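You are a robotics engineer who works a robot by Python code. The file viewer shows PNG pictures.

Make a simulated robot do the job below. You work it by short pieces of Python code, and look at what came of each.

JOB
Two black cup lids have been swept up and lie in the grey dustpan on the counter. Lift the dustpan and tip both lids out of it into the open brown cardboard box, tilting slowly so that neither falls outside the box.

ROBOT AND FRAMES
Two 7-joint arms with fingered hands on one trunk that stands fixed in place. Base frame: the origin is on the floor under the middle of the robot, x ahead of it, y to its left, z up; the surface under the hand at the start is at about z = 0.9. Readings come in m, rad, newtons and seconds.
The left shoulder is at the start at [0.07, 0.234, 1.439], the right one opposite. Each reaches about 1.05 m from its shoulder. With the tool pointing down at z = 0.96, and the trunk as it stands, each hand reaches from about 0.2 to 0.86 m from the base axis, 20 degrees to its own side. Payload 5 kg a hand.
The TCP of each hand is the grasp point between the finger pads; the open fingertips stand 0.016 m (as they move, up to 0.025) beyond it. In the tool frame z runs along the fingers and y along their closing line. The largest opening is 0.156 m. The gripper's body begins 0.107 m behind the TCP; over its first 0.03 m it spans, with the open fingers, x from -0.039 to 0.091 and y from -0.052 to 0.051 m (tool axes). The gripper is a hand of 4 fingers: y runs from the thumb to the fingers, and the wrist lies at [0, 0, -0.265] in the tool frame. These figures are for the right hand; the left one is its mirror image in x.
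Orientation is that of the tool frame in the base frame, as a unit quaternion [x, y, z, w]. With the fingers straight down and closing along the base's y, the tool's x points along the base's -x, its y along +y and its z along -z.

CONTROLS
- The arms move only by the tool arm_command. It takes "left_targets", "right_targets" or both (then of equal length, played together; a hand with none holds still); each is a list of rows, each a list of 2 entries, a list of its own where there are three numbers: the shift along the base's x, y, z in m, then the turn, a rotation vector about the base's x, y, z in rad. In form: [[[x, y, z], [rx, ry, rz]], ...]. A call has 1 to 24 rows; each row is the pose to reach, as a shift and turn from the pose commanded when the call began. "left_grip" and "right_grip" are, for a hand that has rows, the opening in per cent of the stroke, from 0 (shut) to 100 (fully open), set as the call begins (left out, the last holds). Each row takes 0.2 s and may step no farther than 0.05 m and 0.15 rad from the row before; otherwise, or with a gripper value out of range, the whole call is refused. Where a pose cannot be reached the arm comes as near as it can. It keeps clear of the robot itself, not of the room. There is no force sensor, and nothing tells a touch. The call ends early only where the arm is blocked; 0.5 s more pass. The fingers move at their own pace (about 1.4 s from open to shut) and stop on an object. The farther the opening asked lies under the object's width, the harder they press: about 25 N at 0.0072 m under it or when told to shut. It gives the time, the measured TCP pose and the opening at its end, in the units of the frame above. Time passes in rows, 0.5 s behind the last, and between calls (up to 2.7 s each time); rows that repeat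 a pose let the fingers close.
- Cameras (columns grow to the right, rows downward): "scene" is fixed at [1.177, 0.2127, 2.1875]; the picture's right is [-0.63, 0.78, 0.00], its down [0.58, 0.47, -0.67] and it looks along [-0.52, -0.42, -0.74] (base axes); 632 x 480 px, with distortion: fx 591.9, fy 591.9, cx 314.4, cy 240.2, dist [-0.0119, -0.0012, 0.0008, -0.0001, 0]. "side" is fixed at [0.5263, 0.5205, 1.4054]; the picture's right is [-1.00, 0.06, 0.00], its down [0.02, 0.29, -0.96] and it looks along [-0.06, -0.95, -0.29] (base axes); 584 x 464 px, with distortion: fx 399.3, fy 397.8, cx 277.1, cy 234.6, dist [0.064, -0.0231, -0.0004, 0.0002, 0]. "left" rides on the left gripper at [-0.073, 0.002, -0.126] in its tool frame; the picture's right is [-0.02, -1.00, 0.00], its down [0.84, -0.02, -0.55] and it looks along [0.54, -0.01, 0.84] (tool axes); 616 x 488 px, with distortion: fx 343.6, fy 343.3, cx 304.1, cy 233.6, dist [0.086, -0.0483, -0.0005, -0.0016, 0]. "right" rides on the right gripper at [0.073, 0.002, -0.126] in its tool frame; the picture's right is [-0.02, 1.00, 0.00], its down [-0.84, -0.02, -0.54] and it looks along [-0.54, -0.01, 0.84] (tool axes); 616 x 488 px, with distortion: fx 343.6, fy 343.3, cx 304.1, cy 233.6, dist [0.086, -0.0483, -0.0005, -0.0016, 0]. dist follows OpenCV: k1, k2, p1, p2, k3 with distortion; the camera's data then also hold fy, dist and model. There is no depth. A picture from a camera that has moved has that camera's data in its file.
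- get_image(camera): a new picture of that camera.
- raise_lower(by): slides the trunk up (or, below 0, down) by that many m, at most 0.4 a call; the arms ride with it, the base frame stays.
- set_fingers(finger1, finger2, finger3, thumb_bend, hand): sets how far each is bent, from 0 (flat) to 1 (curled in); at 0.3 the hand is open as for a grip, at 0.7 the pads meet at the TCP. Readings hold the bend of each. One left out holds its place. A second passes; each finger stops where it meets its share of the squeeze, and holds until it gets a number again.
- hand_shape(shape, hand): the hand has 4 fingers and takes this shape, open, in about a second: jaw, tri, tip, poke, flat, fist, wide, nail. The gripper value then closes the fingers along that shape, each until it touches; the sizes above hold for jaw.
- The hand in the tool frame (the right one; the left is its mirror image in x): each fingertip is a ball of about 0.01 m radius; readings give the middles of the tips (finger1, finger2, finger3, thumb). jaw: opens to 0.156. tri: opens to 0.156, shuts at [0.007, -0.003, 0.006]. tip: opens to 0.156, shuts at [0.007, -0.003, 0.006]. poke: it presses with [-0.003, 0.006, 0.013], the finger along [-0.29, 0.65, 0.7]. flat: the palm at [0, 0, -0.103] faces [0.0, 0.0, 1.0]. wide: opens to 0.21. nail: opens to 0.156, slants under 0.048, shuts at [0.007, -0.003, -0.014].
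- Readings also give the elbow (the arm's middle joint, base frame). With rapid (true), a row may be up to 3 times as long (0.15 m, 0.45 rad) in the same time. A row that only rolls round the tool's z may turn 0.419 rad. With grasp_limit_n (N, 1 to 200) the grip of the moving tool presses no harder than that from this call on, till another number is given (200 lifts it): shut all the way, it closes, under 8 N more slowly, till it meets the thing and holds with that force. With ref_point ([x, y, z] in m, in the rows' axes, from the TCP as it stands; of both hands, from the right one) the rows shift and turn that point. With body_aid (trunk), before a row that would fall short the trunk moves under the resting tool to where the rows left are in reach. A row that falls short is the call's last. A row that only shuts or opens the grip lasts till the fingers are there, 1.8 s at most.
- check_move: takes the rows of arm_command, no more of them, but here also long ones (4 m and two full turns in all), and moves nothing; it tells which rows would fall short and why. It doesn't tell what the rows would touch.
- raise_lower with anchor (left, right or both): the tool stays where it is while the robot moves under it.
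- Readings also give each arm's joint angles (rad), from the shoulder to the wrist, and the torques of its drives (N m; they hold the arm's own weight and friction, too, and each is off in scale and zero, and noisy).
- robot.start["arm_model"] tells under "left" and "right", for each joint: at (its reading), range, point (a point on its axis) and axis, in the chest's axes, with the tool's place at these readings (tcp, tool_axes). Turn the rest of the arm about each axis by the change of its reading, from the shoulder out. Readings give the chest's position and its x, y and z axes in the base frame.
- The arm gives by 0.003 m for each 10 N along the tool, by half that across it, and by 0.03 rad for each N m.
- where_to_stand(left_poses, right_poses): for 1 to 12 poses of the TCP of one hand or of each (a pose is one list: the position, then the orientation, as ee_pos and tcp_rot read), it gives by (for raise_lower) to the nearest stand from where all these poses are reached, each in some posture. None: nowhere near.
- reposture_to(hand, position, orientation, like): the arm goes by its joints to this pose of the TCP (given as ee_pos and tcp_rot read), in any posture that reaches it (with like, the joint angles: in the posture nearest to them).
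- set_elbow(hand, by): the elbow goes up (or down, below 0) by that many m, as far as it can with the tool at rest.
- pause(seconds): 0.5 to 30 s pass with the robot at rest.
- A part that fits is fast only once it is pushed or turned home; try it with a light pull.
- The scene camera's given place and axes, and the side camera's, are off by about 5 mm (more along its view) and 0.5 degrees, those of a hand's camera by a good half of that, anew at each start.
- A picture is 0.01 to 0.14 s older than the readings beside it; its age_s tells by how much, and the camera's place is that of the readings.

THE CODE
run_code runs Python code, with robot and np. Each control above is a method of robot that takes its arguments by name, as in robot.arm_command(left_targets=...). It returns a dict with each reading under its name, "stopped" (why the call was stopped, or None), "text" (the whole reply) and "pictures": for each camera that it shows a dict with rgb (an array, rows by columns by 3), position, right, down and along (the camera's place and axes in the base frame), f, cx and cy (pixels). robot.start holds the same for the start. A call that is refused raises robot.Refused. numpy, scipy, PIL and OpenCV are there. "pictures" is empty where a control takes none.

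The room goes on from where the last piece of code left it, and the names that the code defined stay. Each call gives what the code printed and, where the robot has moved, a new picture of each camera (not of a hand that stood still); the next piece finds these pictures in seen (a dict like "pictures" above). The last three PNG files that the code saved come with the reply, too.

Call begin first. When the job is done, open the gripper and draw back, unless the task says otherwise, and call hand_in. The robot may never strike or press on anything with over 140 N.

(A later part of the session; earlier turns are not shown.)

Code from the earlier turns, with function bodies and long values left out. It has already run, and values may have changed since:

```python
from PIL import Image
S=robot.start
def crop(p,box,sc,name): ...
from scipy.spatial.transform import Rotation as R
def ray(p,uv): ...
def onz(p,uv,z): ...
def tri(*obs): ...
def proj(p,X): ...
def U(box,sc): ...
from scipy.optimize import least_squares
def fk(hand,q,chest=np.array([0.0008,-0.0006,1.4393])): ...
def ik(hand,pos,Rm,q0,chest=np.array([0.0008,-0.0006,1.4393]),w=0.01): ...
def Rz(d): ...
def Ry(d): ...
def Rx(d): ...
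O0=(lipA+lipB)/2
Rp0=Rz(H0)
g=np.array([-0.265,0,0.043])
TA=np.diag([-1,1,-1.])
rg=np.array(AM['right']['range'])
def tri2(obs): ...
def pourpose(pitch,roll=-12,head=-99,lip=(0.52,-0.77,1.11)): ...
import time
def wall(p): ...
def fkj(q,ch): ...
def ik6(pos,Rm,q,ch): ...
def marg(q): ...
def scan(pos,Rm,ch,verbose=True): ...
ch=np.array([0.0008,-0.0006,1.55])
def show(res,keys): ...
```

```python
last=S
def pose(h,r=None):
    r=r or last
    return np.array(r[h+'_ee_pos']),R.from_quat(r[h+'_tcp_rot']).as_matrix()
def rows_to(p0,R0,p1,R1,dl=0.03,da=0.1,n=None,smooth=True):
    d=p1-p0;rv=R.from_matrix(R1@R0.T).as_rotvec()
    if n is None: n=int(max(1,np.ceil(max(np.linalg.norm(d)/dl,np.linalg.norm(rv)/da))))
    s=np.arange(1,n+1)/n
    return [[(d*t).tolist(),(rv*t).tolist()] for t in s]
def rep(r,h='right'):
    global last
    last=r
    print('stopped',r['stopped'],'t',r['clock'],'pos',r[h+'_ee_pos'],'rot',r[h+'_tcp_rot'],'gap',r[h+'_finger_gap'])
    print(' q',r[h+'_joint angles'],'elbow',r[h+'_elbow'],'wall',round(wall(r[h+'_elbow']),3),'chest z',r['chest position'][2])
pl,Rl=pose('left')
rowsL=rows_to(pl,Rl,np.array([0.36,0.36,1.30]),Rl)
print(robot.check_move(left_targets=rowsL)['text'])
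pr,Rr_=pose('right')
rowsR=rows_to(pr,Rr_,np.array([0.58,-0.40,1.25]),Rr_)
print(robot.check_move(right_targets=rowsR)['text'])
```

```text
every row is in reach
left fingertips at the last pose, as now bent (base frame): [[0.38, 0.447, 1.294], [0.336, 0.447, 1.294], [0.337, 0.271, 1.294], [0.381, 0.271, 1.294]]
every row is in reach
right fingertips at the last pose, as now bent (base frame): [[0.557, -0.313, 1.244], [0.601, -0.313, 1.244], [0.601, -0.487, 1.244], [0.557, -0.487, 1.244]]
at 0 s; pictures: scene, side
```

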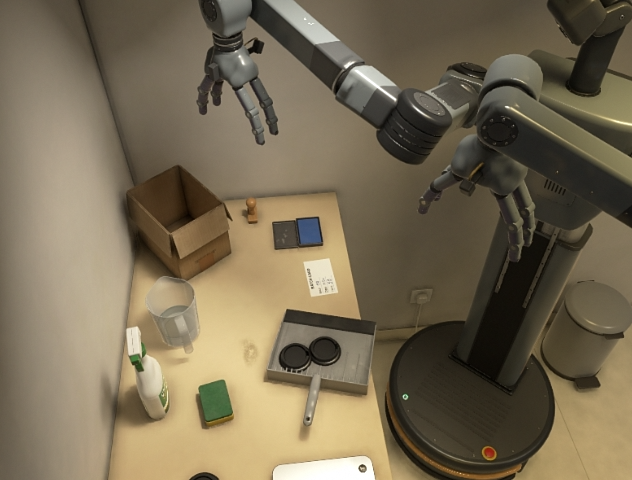

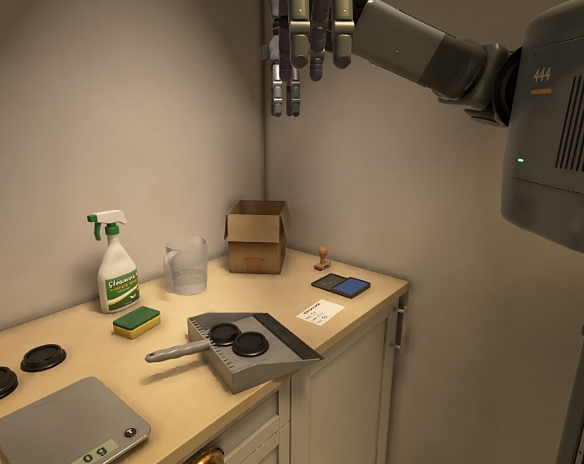

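```python
rowsL=rows_to(pl,Rl,np.array([0.30,0.52,1.28]),Rl)
r=robot.arm_command(left_targets=rowsL);rep(r,'left')
r=robot.arm_command(right_targets=rowsR);rep(r)
r=robot.raise_lower(by=0.11);rep(r)
print(r['trunk travel left (down, up)'])
```

```text
stopped None t 4.7 pos [0.2981, 0.5211, 1.2811] rot [-0.001, 1.0, -0.001, -0.001] gap 0.1559
 q [1.47, 2.231, -1.239, 2.142, -1.379, 1.747, -1.632] elbow [-0.1193, 0.5296, 1.4674] wall 0.697 chest z 1.4349
stopped None t 8.9 pos [0.5785, -0.4006, 1.249] rot [0.001, 1.0, 0.0, -0.001] gap 0.1555
 q [2.566, -0.269, 2.452, 1.902, 0.654, 1.018, 0.67] elbow [0.2786, -0.1597, 1.7133] wall 0.491 chest z 1.4398
stopped None t 10.8 pos [0.5797, -0.3988, 1.3592] rot [0.001, 1.0, 0.0, -0.001] gap 0.1555
 q [2.569, -0.264, 2.454, 1.902, 0.649, 1.016, 0.672] elbow [0.2777, -0.162, 1.8234] wall 0.488 chest z 1.5486
[-0.935, 0.005]
at 11 s; pictures: scene, right, left, side
```

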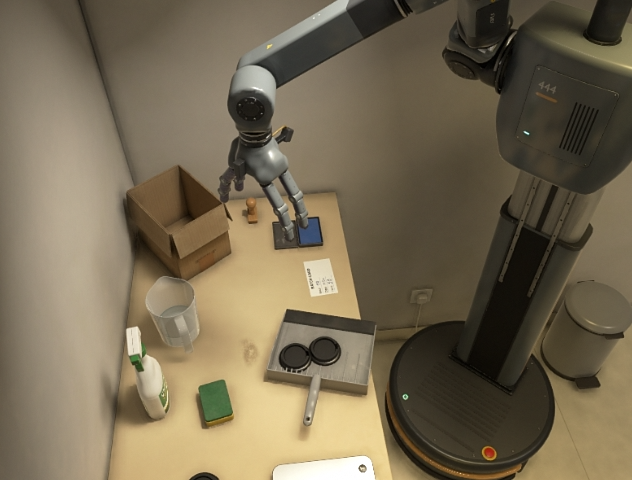

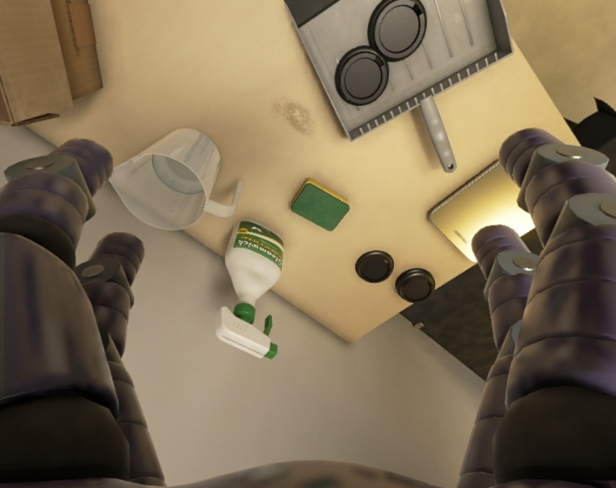

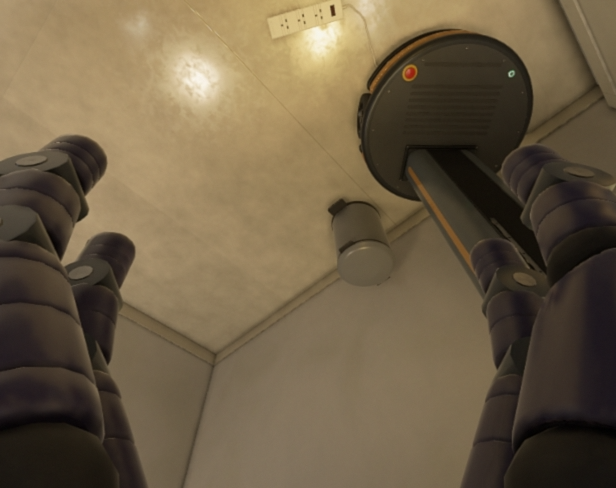

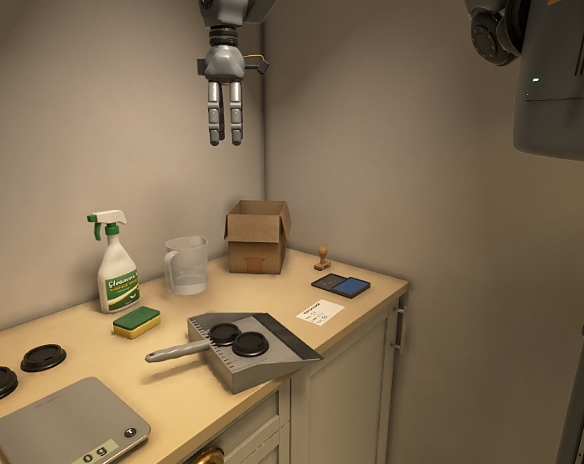

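```python
P1=dict(seen)
ch=np.array(last['chest position'])
T=Rx(-10)@TA
Rg=Rp0@T
pt=np.array([0.64,-0.26,1.2])
res=scan(pt,Rg,ch,False);show(res,[-2.5,-2,-1.5,-1,0])
qa=np.array(last['right_joint angles']);qb=res[-1.5][0]
for s in np.linspace(0,1,11):
    p,Rq,ps,J=fkj(qa+(qb-qa)*s,ch);print(round(s,1),p.round(2),'wr',ps[5].round(2),'elb',ps[3].round(2),round(wall(p),2),round(wall(ps[5]),2),round(wall(ps[3]),2))
```

```text
[ 2.14  0.72 -2.5   1.71  2.18 -1.01  1.64] elb [ 0.32 -0.45  1.68] wr [ 0.66 -0.3   1.46] walls 0.31 0.4 
     [ 1.78  0.95 -2.    1.74  1.83 -1.26  1.77] elb [ 0.3  -0.5   1.58] wr [ 0.66 -0.3   1.46] walls 0.26 0.4 
     [ 1.37  1.   -1.5   1.74  1.62 -1.45  1.8 ] elb [ 0.28 -0.51  1.51] wr [ 0.66 -0.3   1.46] walls 0.25 0.4 
     [ 0.97  0.92 -1.    1.74  1.41 -1.66  1.79] elb [ 0.28 -0.5   1.43] wr [ 0.66 -0.3   1.46] walls 0.25 0.4 
     [ 0.55  0.   -0.    1.6   0.2  -2.23  1.19] elb [ 0.28 -0.23  1.27] wr [ 0.66 -0.3   1.46] walls 0.44 0.4 X
0.0 [ 0.58 -0.4   1.36] wr [ 0.58 -0.4   1.62] elb [ 0.28 -0.16  1.82] 0.39 0.39 0.49
0.1 [ 0.51 -0.66  1.4 ] wr [ 0.49 -0.57  1.65] elb [ 0.31 -0.21  1.81] 0.25 0.33 0.47
0.2 [ 0.33 -0.87  1.51] wr [ 0.36 -0.69  1.7 ] elb [ 0.33 -0.26  1.79] 0.02 0.18 0.45
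0.3 [ 0.1  -0.95  1.71] wr [ 0.22 -0.72  1.79] elb [ 0.34 -0.3   1.76] -0.19 0.05 0.43
0.4 [-0.05 -0.85  1.98] wr [ 0.13 -0.68  1.9 ] elb [ 0.35 -0.34  1.73] -0.23 0.02 0.41
0.5 [-0.03 -0.63  2.21] wr [ 0.13 -0.58  2.01] elb [ 0.36 -0.37  1.7 ] -0.06 0.09 0.39
0.6 [ 0.17 -0.36  2.32] wr [ 0.21 -0.45  2.07] elb [ 0.36 -0.4   1.67] 0.27 0.24 0.38
0.7 [ 0.46 -0.15  2.21] wr [ 0.36 -0.34  2.05] elb [ 0.35 -0.43  1.63] 0.63 0.42 0.35
0.8 [ 0.7  -0.07  1.91] wr [ 0.52 -0.26  1.93] elb [ 0.34 -0.46  1.58] 0.53 0.52 0.33
0.9 [ 0.78 -0.12  1.53] wr [ 0.64 -0.25  1.72] elb [ 0.32 -0.48  1.54] 0.45 0.45 0.29
1.0 [ 0.64 -0.26  1.2 ] wr [ 0.66 -0.3   1.46] elb [ 0.28 -0.51  1.51] 0.45 0.4 0.25
at 11 s; pictures: none, as the robot has not moved
```

```python
pt=np.array([0.64,-0.26,1.25])
res=scan(pt,Rg,ch,False);qb=res[-1.5][0]
K=8
def resid(x):
    Q=np.vstack([qa,x.reshape(K-1,7),qb]);out=[(np.diff(Q,axis=0)*0.3).ravel()]
    tp=[]
    for i in range(K):
        for s in (0,0.5):
            p,Rq,ps,J=fkj(Q[i]+(Q[i+1]-Q[i])*s,ch);tp.append(p)
            out.append(20*np.maximum(0,[0.27-wall(p),0.27-wall(ps[5]),0.22-wall(ps[3]),1.27-p[2],p[2]-1.9,1.3-ps[5][2],0.5-p[0],p[1]-0.05,0.22-ps[3][0],ps[3][1]+0.12]))
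    out.append(np.diff(np.array(tp),axis=0).ravel()*3)
    return np.concatenate(out)
x0=np.array([qa+(qb-qa)*s for s in np.arange(1,K)/K]);x0[:,0]=1.2;x0[:,1]=0;x0[:,3]=1.0
t0=time.time()
sol=least_squares(resid,x0.ravel(),bounds=(np.tile(rg[:,0]+.08,K-1),np.tile(rg[:,1]-.08,K-1)),max_nfev=60)
Q=np.vstack([qa,sol.x.reshape(K-1,7),qb]);print(time.time()-t0,sol.cost)
for i in range(K):
    tr=[fkj(Q[i]+(Q[i+1]-Q[i])*s,ch) for s in np.linspace(0,1,9)]
    ps_=np.array([t[0] for t in tr]);dev=np.linalg.norm(ps_-np.linspace(ps_[0],ps_[-1],9),axis=1).max()
    print(Q[i+1].round(2),'tcp',ps_[-1].round(2),'elb',tr[-1][2][3].round(2),'dev',round(dev,2),'walls',[round(min(f(t) for t in tr),2) for f in (lambda t:wall(t[0]),lambda t:wall(t[2][5]),lambda t:wall(t[2][3]))],'zmin',ps_[:,2].min().round(2))
```

```text
6.099431037902832 0.7045028745643874
[ 1.75 -0.32  1.69  1.02  0.6   1.83  0.81] tcp [ 0.62 -0.46  1.4 ] elb [ 0.41 -0.15  1.61] dev 0.06 walls [np.float64(0.3), np.float64(0.26), np.float64(0.49)] zmin 1.36
[ 1.   -0.32  0.55  0.9   0.65  1.8   0.96] tcp [ 0.68 -0.45  1.43] elb [ 0.37 -0.14  1.39] dev 0.07 walls [np.float64(0.27), np.float64(0.26), np.float64(0.57)] zmin 1.4
[ 0.46 -0.32  0.07  1.4   0.63  1.15  1.1 ] tcp [ 0.74 -0.36  1.46] elb [ 0.25 -0.13  1.26] dev 0.04 walls [np.float64(0.27), np.float64(0.36), np.float64(0.49)] zmin 1.43
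[ 0.34 -0.06 -0.04  1.62  0.68  0.32  1.24] tcp [ 0.85 -0.29  1.47] elb [ 0.22 -0.21  1.23] dev 0.03 walls [np.float64(0.27), np.float64(0.46), np.float64(0.41)] zmin 1.46
[ 0.42  0.41 -0.13  1.75  0.9  -0.53  1.39] tcp [ 0.88 -0.25  1.44] elb [ 0.23 -0.37  1.27] dev 0.03 walls [np.float64(0.27), np.float64(0.38), np.float64(0.31)] zmin 1.44
[ 0.76  0.6  -0.34  1.57  1.17 -1.16  1.53] tcp [ 0.86 -0.24  1.39] elb [ 0.3  -0.42  1.36] dev 0.02 walls [np.float64(0.28), np.float64(0.32), np.float64(0.31)] zmin 1.39
[ 1.09  0.69 -0.72  1.4   1.37 -1.5   1.67] tcp [ 0.81 -0.23  1.36] elb [ 0.34 -0.44  1.44] dev 0.02 walls [np.float64(0.31), np.float64(0.31), np.float64(0.32)] zmin 1.36
[ 1.46  1.01 -1.5   1.76  1.68 -1.52  1.82] tcp [ 0.64 -0.26  1.25] elb [ 0.28 -0.51  1.53] dev 0.03 walls [np.float64(0.34), np.float64(0.31), np.float64(0.24)] zmin 1.25
at 11 s; pictures: none, as the robot has not moved
```

```python
for i in range(1,K+1):
    p,Rq,ps,J=fkj(Q[i],np.array(last['chest position']))
    r=robot.reposture_to(hand='right',position=p.tolist(),orientation=R.from_matrix(Rq).as_quat().tolist(),like=Q[i].tolist())
    rep(r)
    e=np.abs(np.array(r['right_joint angles'])-Q[i]).max();print('  dq',round(e,2))
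    if r['stopped'] or e>0.35: print(r['text']);break
```

```text
stopped None t 14.0 pos [0.6247, -0.4635, 1.3967] rot [0.026, 0.917, -0.222, -0.331] gap 0.1555
 q [1.733, -0.323, 1.662, 1.014, 0.616, 1.838, 0.806] elbow [0.4114, -0.1514, 1.5982] wall 0.59 chest z 1.5478
  dq 0.03
Traceback (most recent call last):
  File "code14", line 4, in <module>
    r=robot.reposture_to(hand='right',position=p.tolist(),orientation=R.from_matrix(Rq).as_quat().tolist(),like=Q[i].tolist())
Refused: it found no way there; nothing moved
at 14 s; pictures: scene, right, side
```

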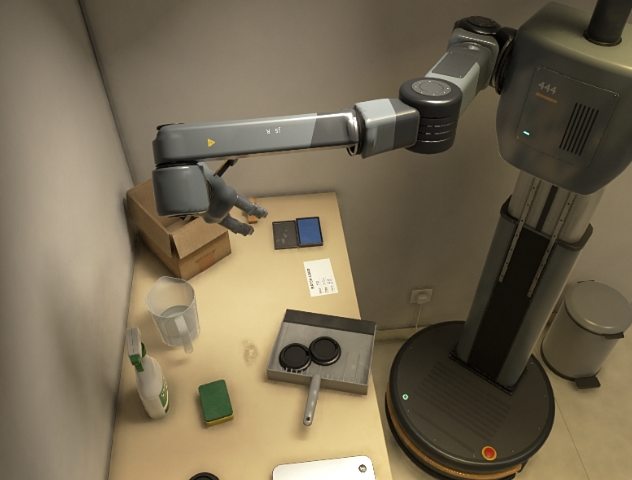

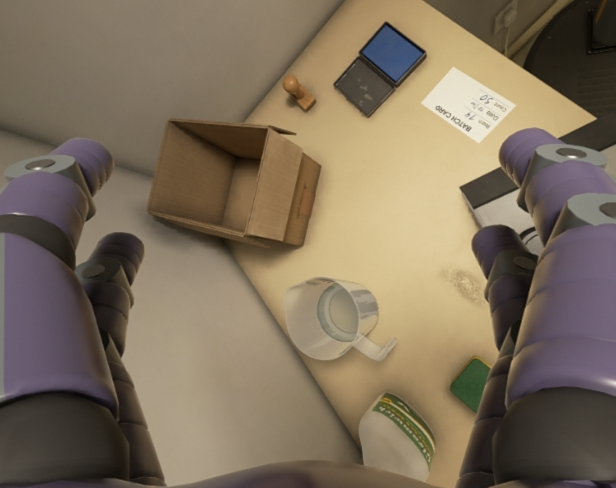

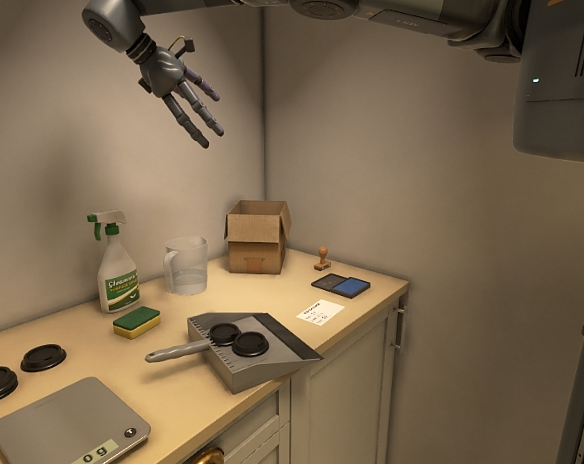

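```python
P2=dict(seen)
r=robot.set_elbow(hand='right',by=-0.2);rep(r);print(r['text'][:300])
```

```text
stopped None t 15.6 pos [0.625, -0.4631, 1.3969] rot [0.026, 0.917, -0.222, -0.331] gap 0.1555
 q [1.466, -0.321, 1.171, 1.066, 0.983, 1.986, 0.635] elbow [0.4133, -0.1497, 1.5224] wall 0.593 chest z 1.5464
clock: 15.6
left_ee_pos: [0.298, 0.5197, 1.3911]
left_tcp_rot: [-0.001, 1.0, -0.001, -0.001]
left_finger_gap: 0.1559
left_shape: jaw
left_bend: [0.3, 0.3, 0.3, 0.3]
left_fingertips: [[-0.022, 0.0887, 0.006], [0.0223, 0.0869, 0.006], [0.0219, -0.0881, 0.0063], [-0.0221, -0.0882, 0.0052]]
left_joint a
at 16 s; pictures: scene, side
```

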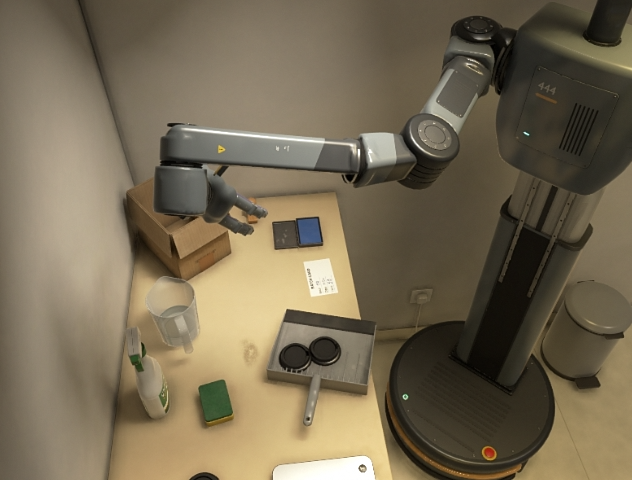

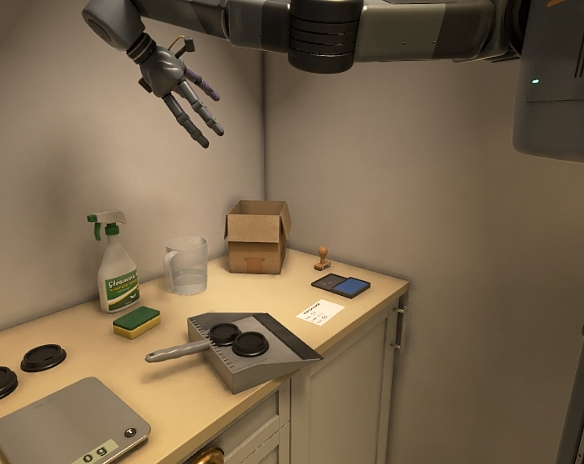

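```python
def segchk(q0,q1):
    c_=np.array(last['chest position'])
    tr=[fkj(q0+(q1-q0)*s,c_) for s in np.linspace(0,1,11)]
    ps_=np.array([t[0] for t in tr]);dev=np.linalg.norm(ps_-np.linspace(ps_[0],ps_[-1],11),axis=1).max()
    w=[float(round(min(f(t) for t in tr),2)) for f in (lambda t:wall(t[0]),lambda t:wall(t[2][5]),lambda t:wall(t[2][3]))]
    print('plan tcp',ps_[-1].round(2),'dev',round(dev,2),'walls',w,'zmin',ps_[:,2].min().round(2))
    return min(w)>0.19 and ps_[:,2].min()>1.2
def goq(q):
    q=np.array(q)
    if not segchk(np.array(last['right_joint angles']),q): print('unsafe');return False
    p,Rq,ps,J=fkj(q,np.array(last['chest position']))
    try: r=robot.reposture_to(hand='right',position=p.tolist(),orientation=R.from_matrix(Rq).as_quat().tolist(),like=q.tolist())
    except robot.Refused as e: print('refused',e);return False
    rep(r);e=np.abs(np.array(r['right_joint angles'])-q).max();print('  dq',round(e,2))
    return not r['stopped'] and e<0.35
for q in ([1.05,-0.22,0.55,0.95,0.75,1.75,0.9],[0.65,-0.15,0.1,1.25,0.63,1.15,1.1],[0.5,0.05,-0.04,1.5,0.68,0.32,1.24],Q[5],Q[6],Q[7],Q[8]):
    if not goq(q): break
```

```text
plan tcp [ 0.66 -0.52  1.47] dev 0.04 walls [0.24, 0.27, 0.56] zmin 1.4
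refused it found no way there; nothing moved
at 16 s; pictures: scene, side
```

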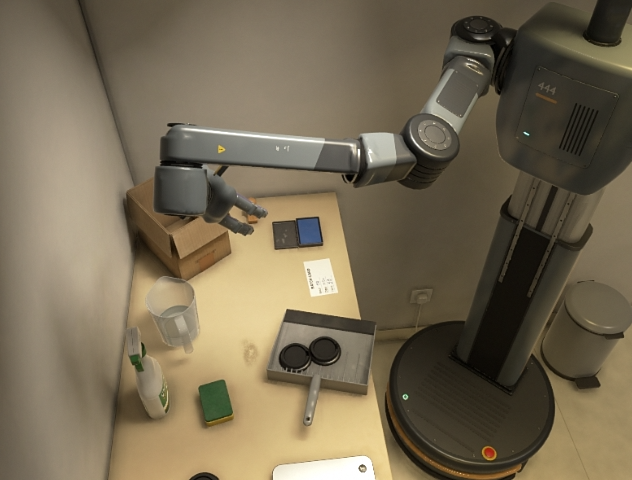

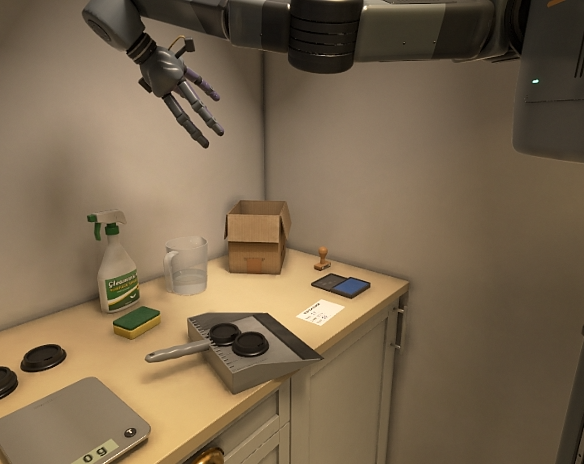

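```python
def rows_q(q0,q1,n):
    c_=np.array(last['chest position']);p0,R0,_,_=fkj(q0,c_);rows=[]
    for s in np.arange(1,n+1)/n:
        p,Rq,_,_=fkj(q0+(q1-q0)*s,c_);rows.append([(p-p0).tolist(),R.from_matrix(Rq@R0.T).as_rotvec().tolist()])
    return rows
qn=np.array(last['right_joint angles']);q1=np.array([1.2,-0.3,1.1,1.15,0.9,1.3,0.65])
segchk(qn,q1)
q1=np.array([1.3,-0.3,1.1,1.0,0.7,1.4,0.65])
if segchk(qn,q1):
    rows=rows_q(qn,q1,10);print(robot.check_move(right_targets=rows)['text'])
```

```text
plan tcp [ 0.67 -0.63  1.33] dev 0.01 walls [0.17, 0.26, 0.58] zmin 1.33
plan tcp [ 0.69 -0.6   1.4 ] dev 0.02 walls [0.17, 0.27, 0.58] zmin 1.39
at 16 s; pictures: none, as the robot has not moved
```

```python
for q1 in ([1.25,-0.3,1.1,0.9,1.2,1.45,0.9],[1.25,-0.3,1.0,0.9,1.5,1.4,1.2],[1.1,-0.3,0.7,0.9,1.6,1.4,1.2]):
    segchk(qn,np.array(q1));print(fkj(np.array(q1),ch)[1][:,2],fkj(np.array(q1),ch)[2][5])
q1=np.array([1.25,-0.3,1.0,0.9,1.5,1.4,1.2])
rows=rows_q(qn,q1,10);print(robot.check_move(right_targets=rows)['text'])
```

```text
plan tcp [ 0.76 -0.49  1.25] dev 0.01 walls [0.2, 0.27, 0.58] zmin 1.25
[-0.2048 -0.733  -0.6487] [ 0.812  -0.2992  1.425 ]
plan tcp [ 0.82 -0.44  1.26] dev 0.02 walls [0.19, 0.27, 0.58] zmin 1.26
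[ 0.0062 -0.6343 -0.773 ] [ 0.8214 -0.2733  1.4669]
plan tcp [ 0.84 -0.41  1.25] dev 0.03 walls [0.2, 0.27, 0.57] zmin 1.25
[ 0.0793 -0.7529 -0.6533] [ 0.8171 -0.2125  1.4292]
every row is in reach
right fingertips at the last pose, as now bent (base frame): [[0.808, -0.376, 1.2], [0.852, -0.379, 1.203], [0.836, -0.513, 1.312], [0.792, -0.51, 1.309]]
at 16 s; pictures: scene, side
```

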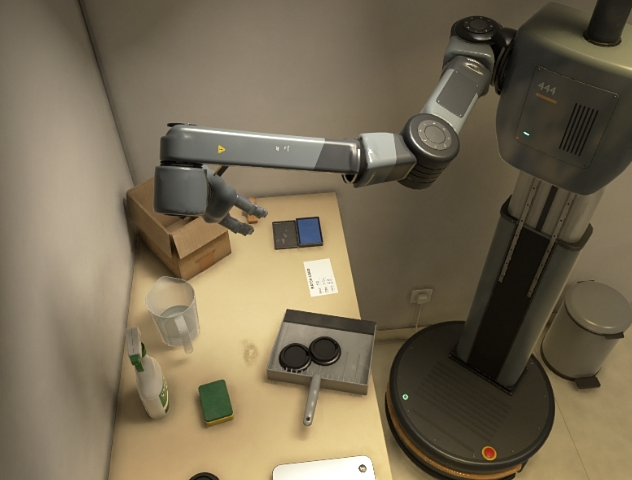

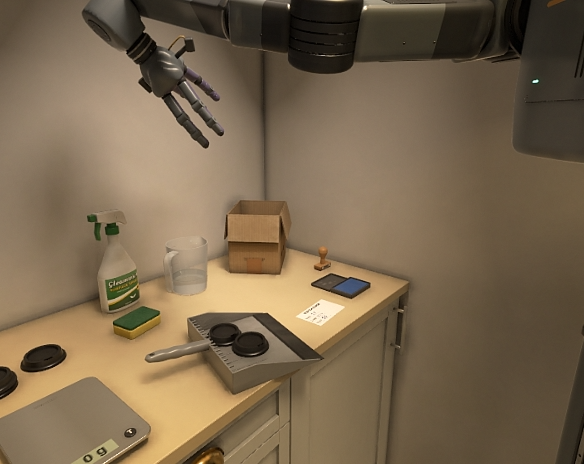

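```python
q1=np.array([1.42,-0.3,1.0,0.9,1.55,1.4,1.2]);segchk(qn,q1)
rows=rows_q(qn,q1,10)
r=robot.arm_command(right_targets=rows);rep(r)
for q in ([1.0,-0.28,0.5,1.0,1.3,1.25,1.2],[0.6,-0.15,0.05,1.3,1.2,0.8,1.2],[0.5,0.05,-0.04,1.5,1.0,0.25,1.24],Q[5],Q[6],Q[7],Q[8]):
    if not goq(q): break
```

```text
plan tcp [ 0.87 -0.43  1.39] dev 0.02 walls [0.17, 0.27, 0.59] zmin 1.38
stopped None t 18.8 pos [0.867, -0.429, 1.3867] rot [0.071, 0.942, -0.309, 0.112] gap 0.1555
 q [1.485, -0.33, 1.147, 0.894, 1.419, 1.342, 1.21] elbow [0.4108, -0.1465, 1.5315] wall 0.593 chest z 1.5464
plan tcp [ 0.84 -0.48  1.36] dev 0.03 walls [0.14, 0.31, 0.56] zmin 1.36
unsafe
at 19 s; pictures: scene, right, side
```

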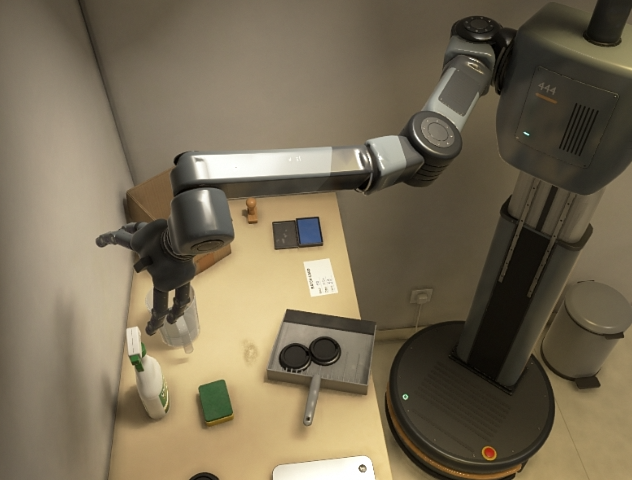

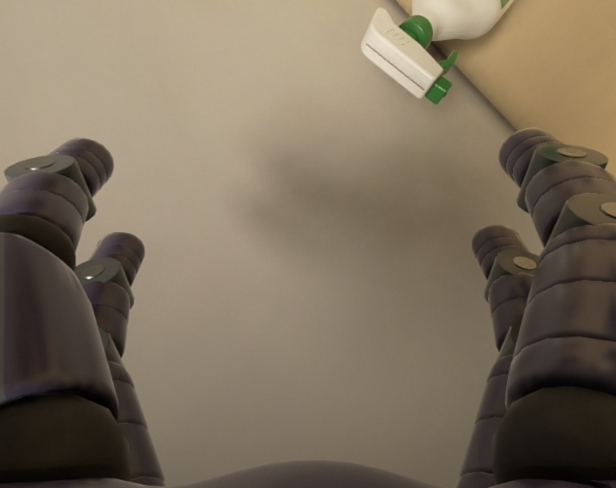

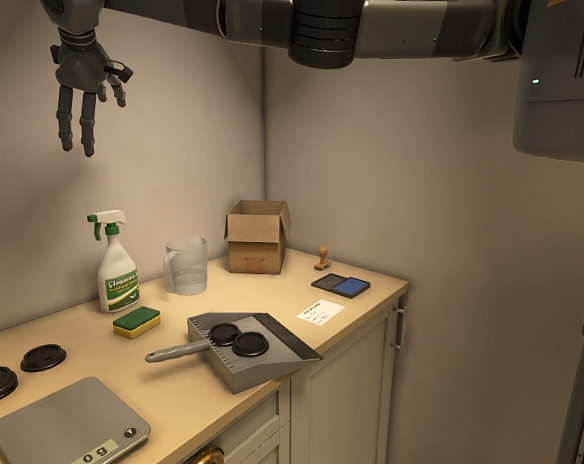

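```python
r=robot.set_elbow(hand='right',by=-0.25);rep(r)
qn=np.array(last['right_joint angles'])
for q in ([0.6,-0.3,0.0,1.25,1.5,0.8,1.2],[0.55,-0.3,-0.1,1.35,1.5,0.6,1.2],[0.5,-0.1,-0.1,1.5,1.3,0.2,1.24]): segchk(qn,np.array(q))
```

```text
stopped None t 20.8 pos [0.8688, -0.4307, 1.3873] rot [0.071, 0.942, -0.31, 0.11] gap 0.1555
 q [1.241, -0.023, 0.323, 0.841, 2.218, 1.651, 1.307] elbow [0.4107, -0.2346, 1.4611] wall 0.531 chest z 1.5486
plan tcp [ 0.92 -0.23  1.34] dev 0.06 walls [0.15, 0.31, 0.52] zmin 1.34
plan tcp [ 0.93 -0.15  1.39] dev 0.09 walls [0.15, 0.31, 0.51] zmin 1.38
plan tcp [ 0.92 -0.18  1.47] dev 0.14 walls [0.1, 0.31, 0.46] zmin 1.39
at 21 s; pictures: scene, side
```

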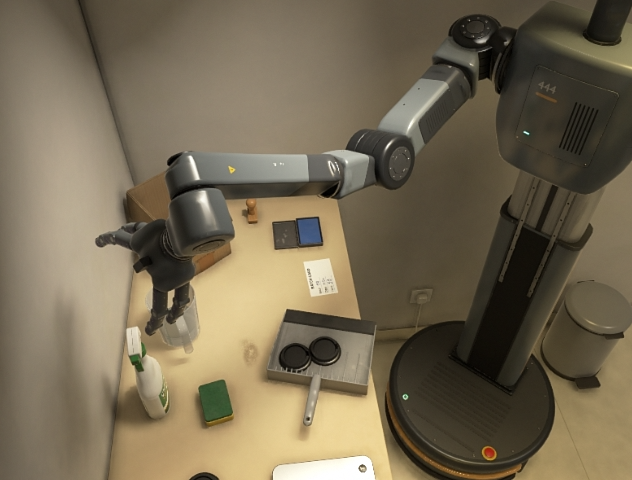

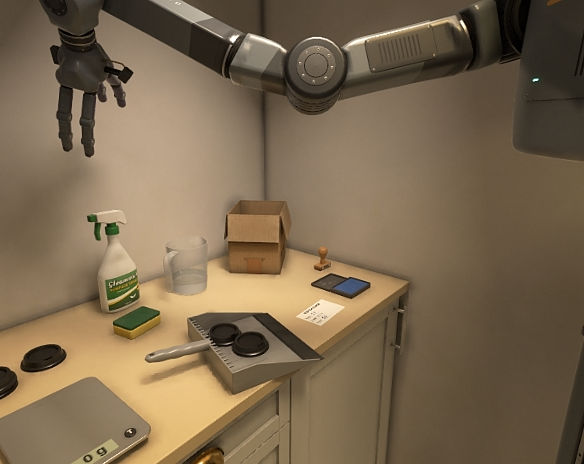

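```python
def goq(q,wm=0.19):
    q=np.array(q);q0=np.array(last['right_joint angles']);c_=np.array(last['chest position'])
    segchk(q0,q)
    tr=[fkj(q0+(q-q0)*s,c_) for s in np.linspace(0,1,11)]
    if min(min(wall(t[0]),wall(t[2][5]),wall(t[2][3])) for t in tr)<wm or min(t[0][2] for t in tr)<1.2: print('unsafe');return False
    p,Rq,ps,J=tr[-1]
    try: r=robot.reposture_to(hand='right',position=p.tolist(),orientation=R.from_matrix(Rq).as_quat().tolist(),like=q.tolist())
    except robot.Refused as e: print('refused',e);return False
    rep(r);e=np.abs(np.array(r['right_joint angles'])-q).max();print('  dq',round(e,2))
    return not r['stopped'] and e<0.35
for i,q in enumerate(([0.85,-0.2,0.0,1.2,2.1,1.4,1.3],[0.55,-0.15,-0.15,1.45,1.8,0.6,1.3],[0.5,0.1,-0.15,1.6,1.3,-0.3,1.35],Q[6],Q[7],Q[8])):
    if not goq(q,0.15 if i==0 else 0.19): break
```

```text
plan tcp [ 0.89 -0.28  1.34] dev 0.02 walls [0.16, 0.31, 0.53] zmin 1.34
stopped None t 23.4 pos [0.8901, -0.2777, 1.3438] rot [-0.083, 0.853, -0.452, 0.249] gap 0.1555
 q [0.852, -0.145, -0.068, 1.201, 2.173, 1.435, 1.325] elbow [0.354, -0.1819, 1.3468] wall 0.528 chest z 1.5507
  dq 0.07
plan tcp [ 0.93 -0.18  1.42] dev 0.03 walls [0.24, 0.49, 0.48] zmin 1.35
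refused it found no way there; nothing moved
at 23 s; pictures: scene, right, side
```

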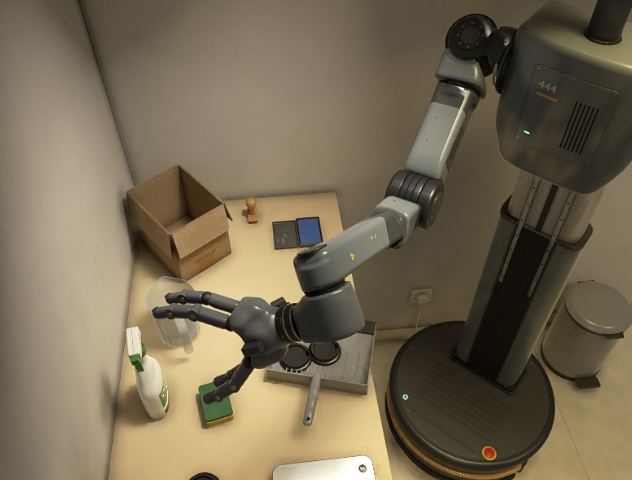

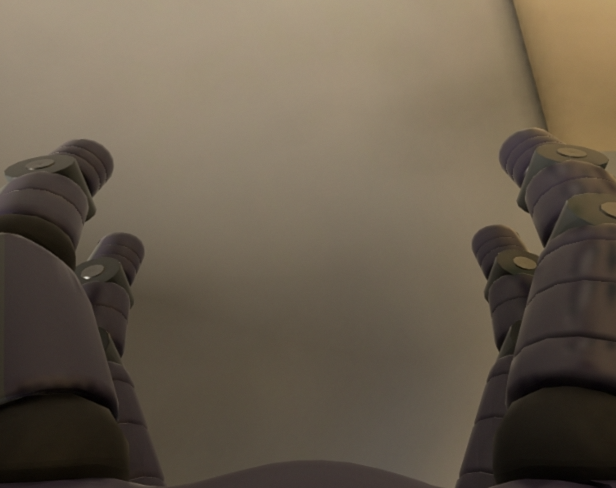

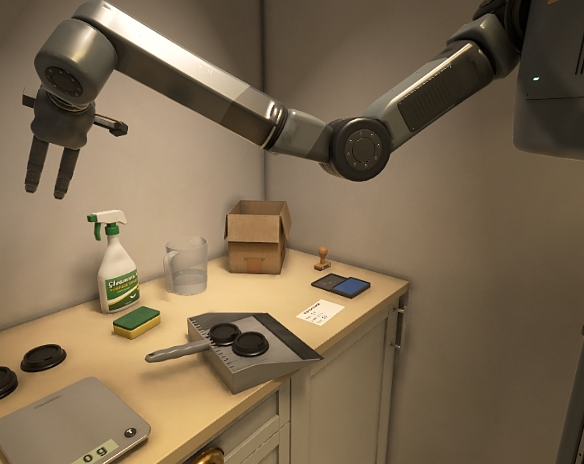

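```python
qn=np.array(last['right_joint angles'])
q1=np.array([0.7,-0.15,-0.2,1.35,2.0,0.7,1.3]);q2=np.array([0.7,0.0,-0.35,1.45,1.9,-0.6,1.3])
segchk(qn,q1);segchk(q1,q2)
q1=np.array([0.6,-0.25,-0.25,1.45,2.0,0.7,1.3]);q2=np.array([0.6,-0.05,-0.35,1.5,1.9,-0.6,1.3])
segchk(qn,q1);segchk(q1,q2)
def rows_path(qs,ns):
    c_=np.array(last['chest position']);p0,R0,_,_=fkj(qs[0],c_);rows=[]
    for qa_,qb_,n in zip(qs[:-1],qs[1:],ns):
        for s in np.arange(1,n+1)/n:
            p,Rq,_,_=fkj(qa_+(qb_-qa_)*s,c_);rows.append([(p-p0).tolist(),R.from_matrix(Rq@R0.T).as_rotvec().tolist()])
    return rows
rows=rows_path([qn,q1,q2],[10,14]);print(robot.check_move(right_targets=rows)['text'])
```

```text
plan tcp [ 0.96 -0.14  1.46] dev 0.03 walls [0.25, 0.49, 0.51] zmin 1.35
plan tcp [0.81 0.15 1.55] dev 0.07 walls [0.3, 0.54, 0.48] zmin 1.46
plan tcp [ 0.92 -0.05  1.45] dev 0.03 walls [0.26, 0.49, 0.51] zmin 1.35
plan tcp [0.78 0.17 1.52] dev 0.07 walls [0.39, 0.58, 0.47] zmin 1.45
every row is in reach
right fingertips at the last pose, as now bent (base frame): [[0.852, 0.178, 1.464], [0.822, 0.205, 1.446], [0.719, 0.175, 1.583], [0.749, 0.148, 1.601]]
at 23 s; pictures: scene, side
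```

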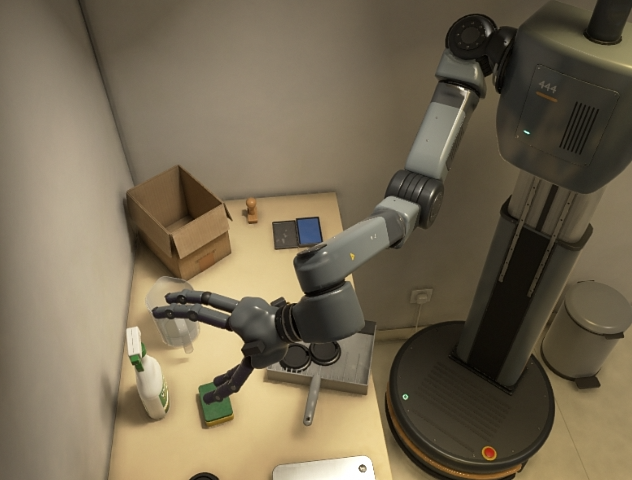

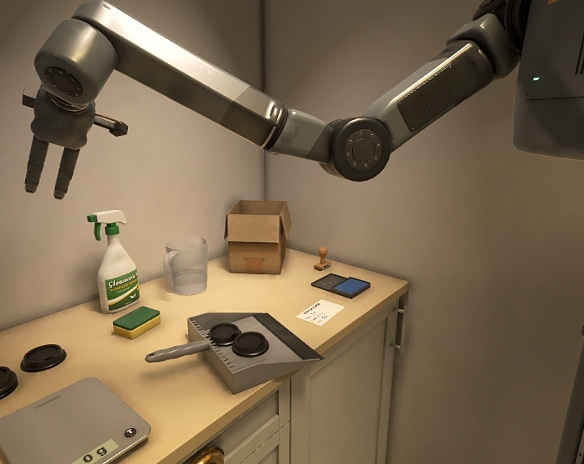

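```python
q2=np.array([0.65,0.25,-0.4,1.5,1.7,-0.65,1.35]);segchk(q1,q2)
rows=rows_path([qn,q1,q2],[10,14])
r=robot.arm_command(right_targets=rows);rep(r)
```

```text
plan tcp [0.84 0.05 1.43] dev 0.09 walls [0.39, 0.46, 0.4] zmin 1.43
stopped None t 28.8 pos [0.8419, 0.0474, 1.4308] rot [0.647, 0.069, 0.462, -0.603] gap 0.1555
 q [1.283, 0.654, -1.604, 1.459, 0.902, 0.426, 2.834] elbow [0.3531, -0.4204, 1.4649] wall 0.359 chest z 1.5504
at 29 s; pictures: scene, right, side
```

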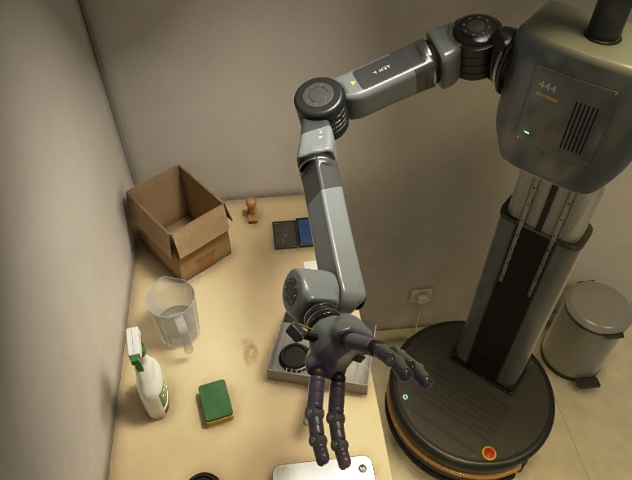

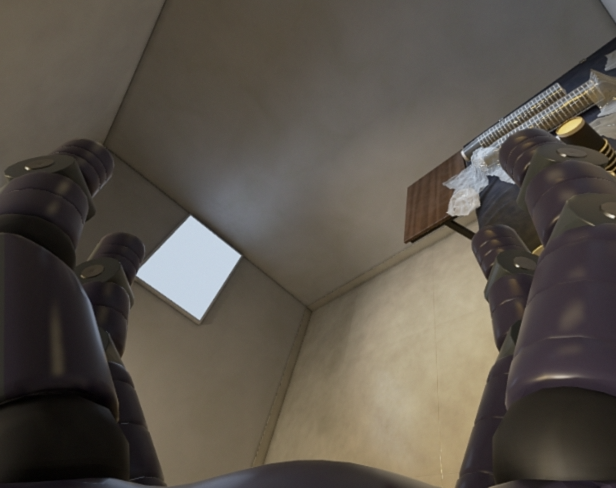

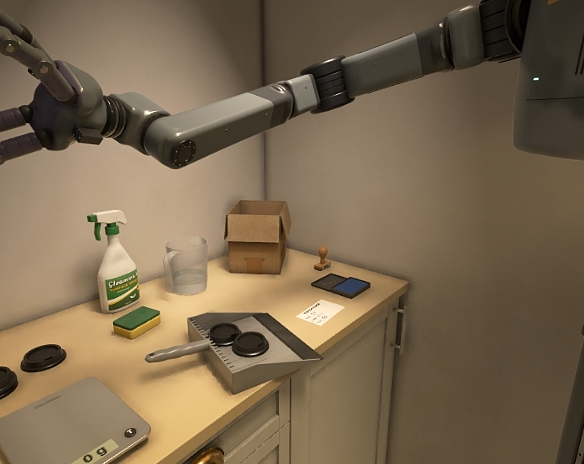

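```python
P3=dict(seen)
ok=goq([1.4,0.8,-1.6,1.55,1.3,-0.9,2.2])
if ok: goq(Q[8])
else: goq(Q[8])
```

```text
plan tcp [ 0.82 -0.18  1.22] dev 0.06 walls [0.37, 0.41, 0.32] zmin 1.22
stopped None t 31.8 pos [0.8244, -0.1776, 1.219] rot [0.959, 0.094, 0.244, -0.11] gap 0.1555
 q [1.339, 0.798, -1.522, 1.548, 1.26, -0.927, 2.189] elbow [0.3289, -0.4636, 1.4929] wall 0.311 chest z 1.5526
  dq 0.08
plan tcp [ 0.64 -0.26  1.25] dev 0.01 walls [0.37, 0.4, 0.24] zmin 1.22
stopped None t 33.5 pos [0.6392, -0.26, 1.2551] rot [0.966, 0.245, -0.018, -0.083] gap 0.1555
 q [1.417, 1.012, -1.443, 1.766, 1.656, -1.536, 1.82] elbow [0.283, -0.5152, 1.5255] wall 0.242 chest z 1.5526
  dq 0.06
at 34 s; pictures: scene, right, side
```

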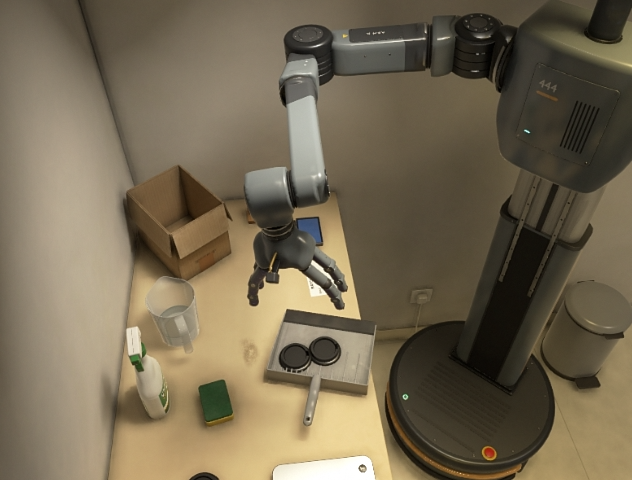

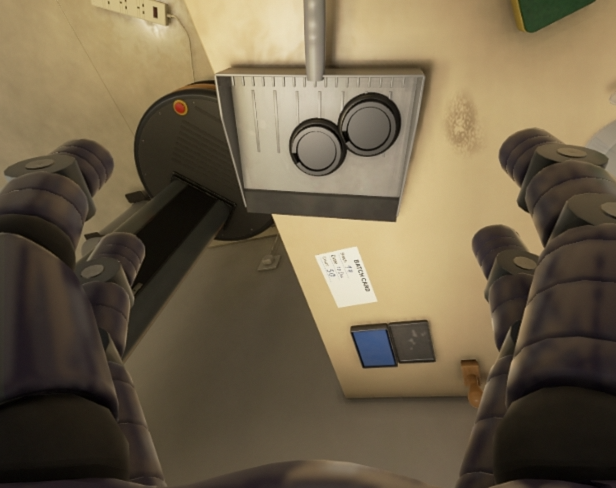

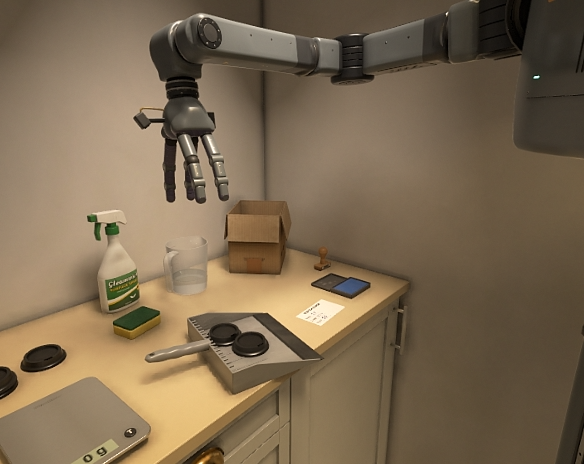

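```python
P4=dict(seen)
def move(p1,R1,dl=0.025,da=0.06,grip=None,n=None,hold=0,**kw):
    p0,R0=pose('right')
    rows=rows_to(p0,R0,np.array(p1),R1,dl,da,n)
    assert len(rows)<=24,len(rows)
    rows+=[rows[-1]]*hold
    if grip is not None: kw['right_grip']=grip
    r=robot.arm_command(right_targets=rows,**kw);rep(r)
    J=fkj(np.array(r['right_joint angles']),np.array(r['chest position']))[2];print(' wrist',J[5],round(wall(J[5]),3))
    return r
O,Rp=pourpose(0,0,-132,(0.53,-0.78,1.16))
r=move(O+Rp@g,Rp@T,grip=14)
P5={'right':robot.get_image(camera='right')['pictures']['right']}
O,Rp=pourpose(20,-8,-132,(0.53,-0.78,1.125))
r=move(O+Rp@g,Rp@T)
print(r['right_fingertips'],r['right_bend'])
```

```text
stopped None t 36.6 pos [0.6549, -0.5358, 1.2016] rot [0.91, 0.406, -0.038, -0.08] gap 0.0207
 q [1.37, 1.08, -1.466, 1.229, 1.639, -1.59, 0.873] elbow [0.2597, -0.5303, 1.5148] wall 0.215 chest z 1.5502
 wrist [ 0.6907 -0.5652  1.4618] 0.194
stopped None t 38.6 pos [0.6379, -0.5662, 1.2661] rot [0.878, 0.419, 0.097, -0.211] gap 0.0207
 q [1.36, 1.189, -1.304, 1.096, 1.934, -1.649, 0.602] elbow [0.2266, -0.5492, 1.5247] wall 0.178 chest z 1.5502
 wrist [ 0.6399 -0.6848  1.503 ] 0.145
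[[0.0222, 0.0205, 0.007], [-0.0209, 0.0198, 0.0073], [-0.022, -0.0204, 0.0063], [0.0215, -0.0217, 0.0071]] [0.64, 0.64, 0.64, 0.65]
at 39 s; pictures: scene, right, side
```

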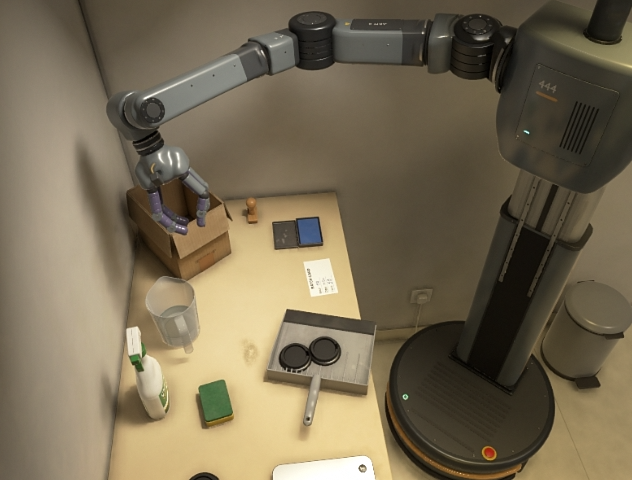

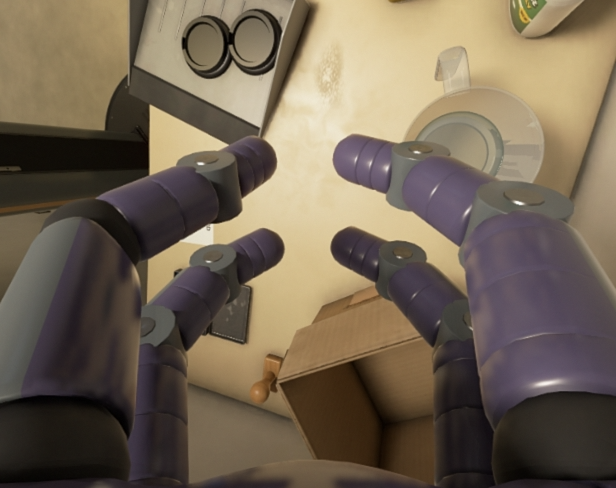

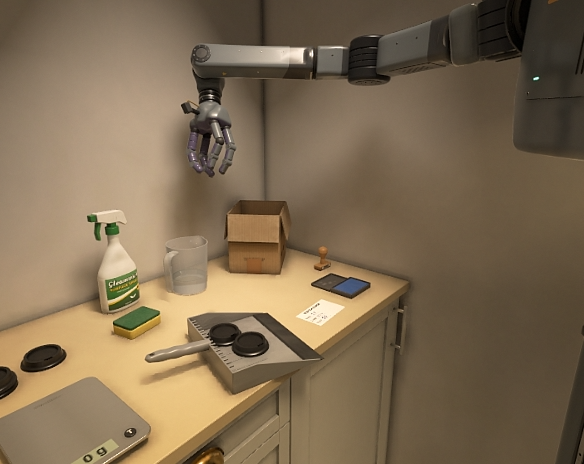

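```python
P6=dict(seen)
O,Rp=pourpose(30,-8,-132,(0.53,-0.78,1.125))
r=move(O+Rp@g,Rp@T)
if wall(r['right_elbow'])>0.14:
    O,Rp=pourpose(40,-8,-132,(0.53,-0.78,1.125))
    r=move(O+Rp@g,Rp@T)
Image.fromarray(P5['right']['rgb']).save('a.png')
```

```text
stopped None t 39.7 pos [0.6173, -0.5876, 1.3019] rot [0.855, 0.426, 0.17, -0.242] gap 0.0207
 q [1.342, 1.288, -1.236, 1.1, 2.063, -1.662, 0.494] elbow [0.1973, -0.5633, 1.5303] wall 0.148 chest z 1.5502
 wrist [ 0.5951 -0.7347  1.521 ] 0.142
stopped None t 40.7 pos [0.6001, -0.6101, 1.3369] rot [0.826, 0.428, 0.246, -0.27] gap 0.0207
 q [1.325, 1.353, -1.178, 1.042, 2.201, -1.691, 0.377] elbow [0.1757, -0.5709, 1.5371] wall 0.127 chest z 1.5502
 wrist [ 0.5521 -0.7849  1.5309] 0.136
at 41 s; pictures: scene, right, side, a.png
```

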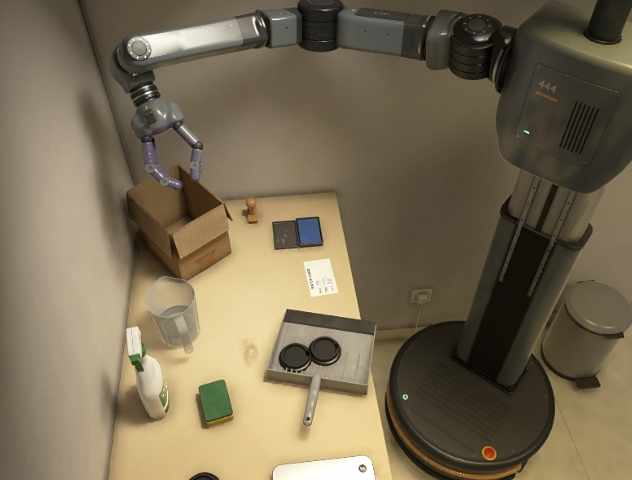

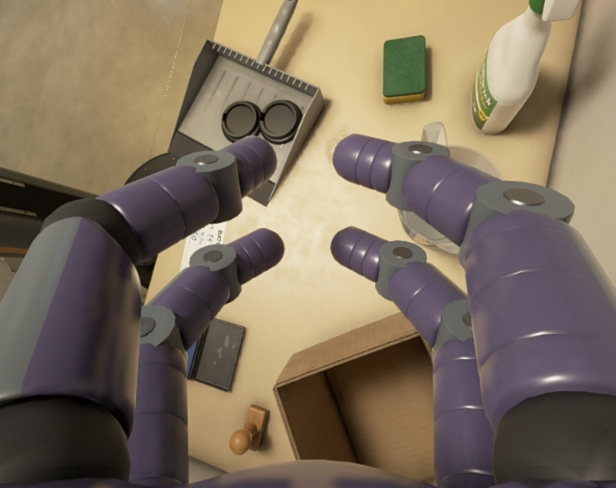

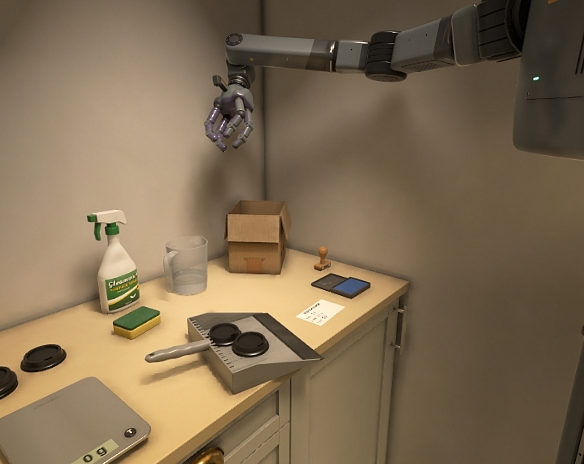

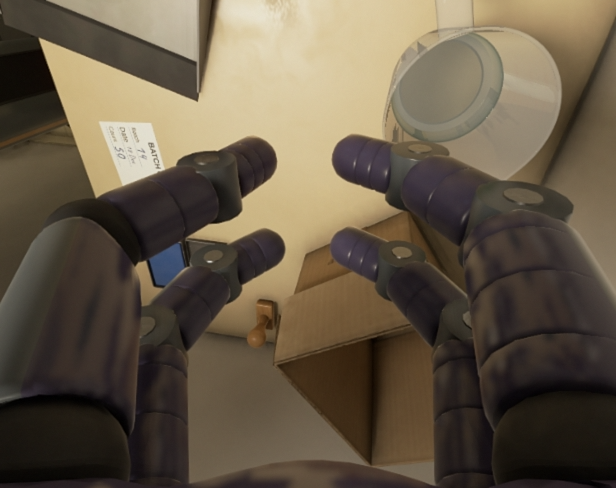

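```python
r=move(*pose('right'),grip=100,n=1,hold=2)
P7={'right':robot.get_image(camera='right')['pictures']['right']}
O,Rp=pourpose(0,0,-132,(0.53,-0.78,1.19))
r=move(O+Rp@g,Rp@T)
# look pose above and behind the handle
r=move(O0+Rp0@(g+[0,0.02,0.16]),Rp0@T)
crop(P7['right'],(220,270,616,488),3,'a.png')
crop(P2['right'],(130,100,340,270),5,'b.png')
```

```text
stopped None t 42.6 pos [0.6, -0.6103, 1.3364] rot [0.827, 0.428, 0.246, -0.27] gap 0.1558
 q [1.325, 1.351, -1.178, 1.04, 2.199, -1.693, 0.377] elbow [0.1757, -0.5709, 1.5371] wall 0.127 chest z 1.5502
 wrist [ 0.5526 -0.7847  1.5306] 0.136
stopped None t 45.5 pos [0.6555, -0.5333, 1.234] rot [0.91, 0.405, -0.036, -0.082] gap 0.1558
 q [1.408, 1.1, -1.445, 1.255, 1.644, -1.642, 0.888] elbow [0.2551, -0.531, 1.5214] wall 0.211 chest z 1.5493
 wrist [ 0.6903 -0.5656  1.4942] 0.194
stopped None t 48.7 pos [0.6754, -0.219, 1.1015] rot [0.966, 0.244, -0.023, -0.083] gap 0.1558
 q [1.248, 0.792, -1.527, 1.508, 1.527, -1.335, 1.77] elbow [0.3262, -0.4615, 1.4679] wall 0.311 chest z 1.5499
 wrist [ 0.6992 -0.2577  1.3639] 0.405
at 49 s; pictures: scene, right, side, a.png, b.png
```

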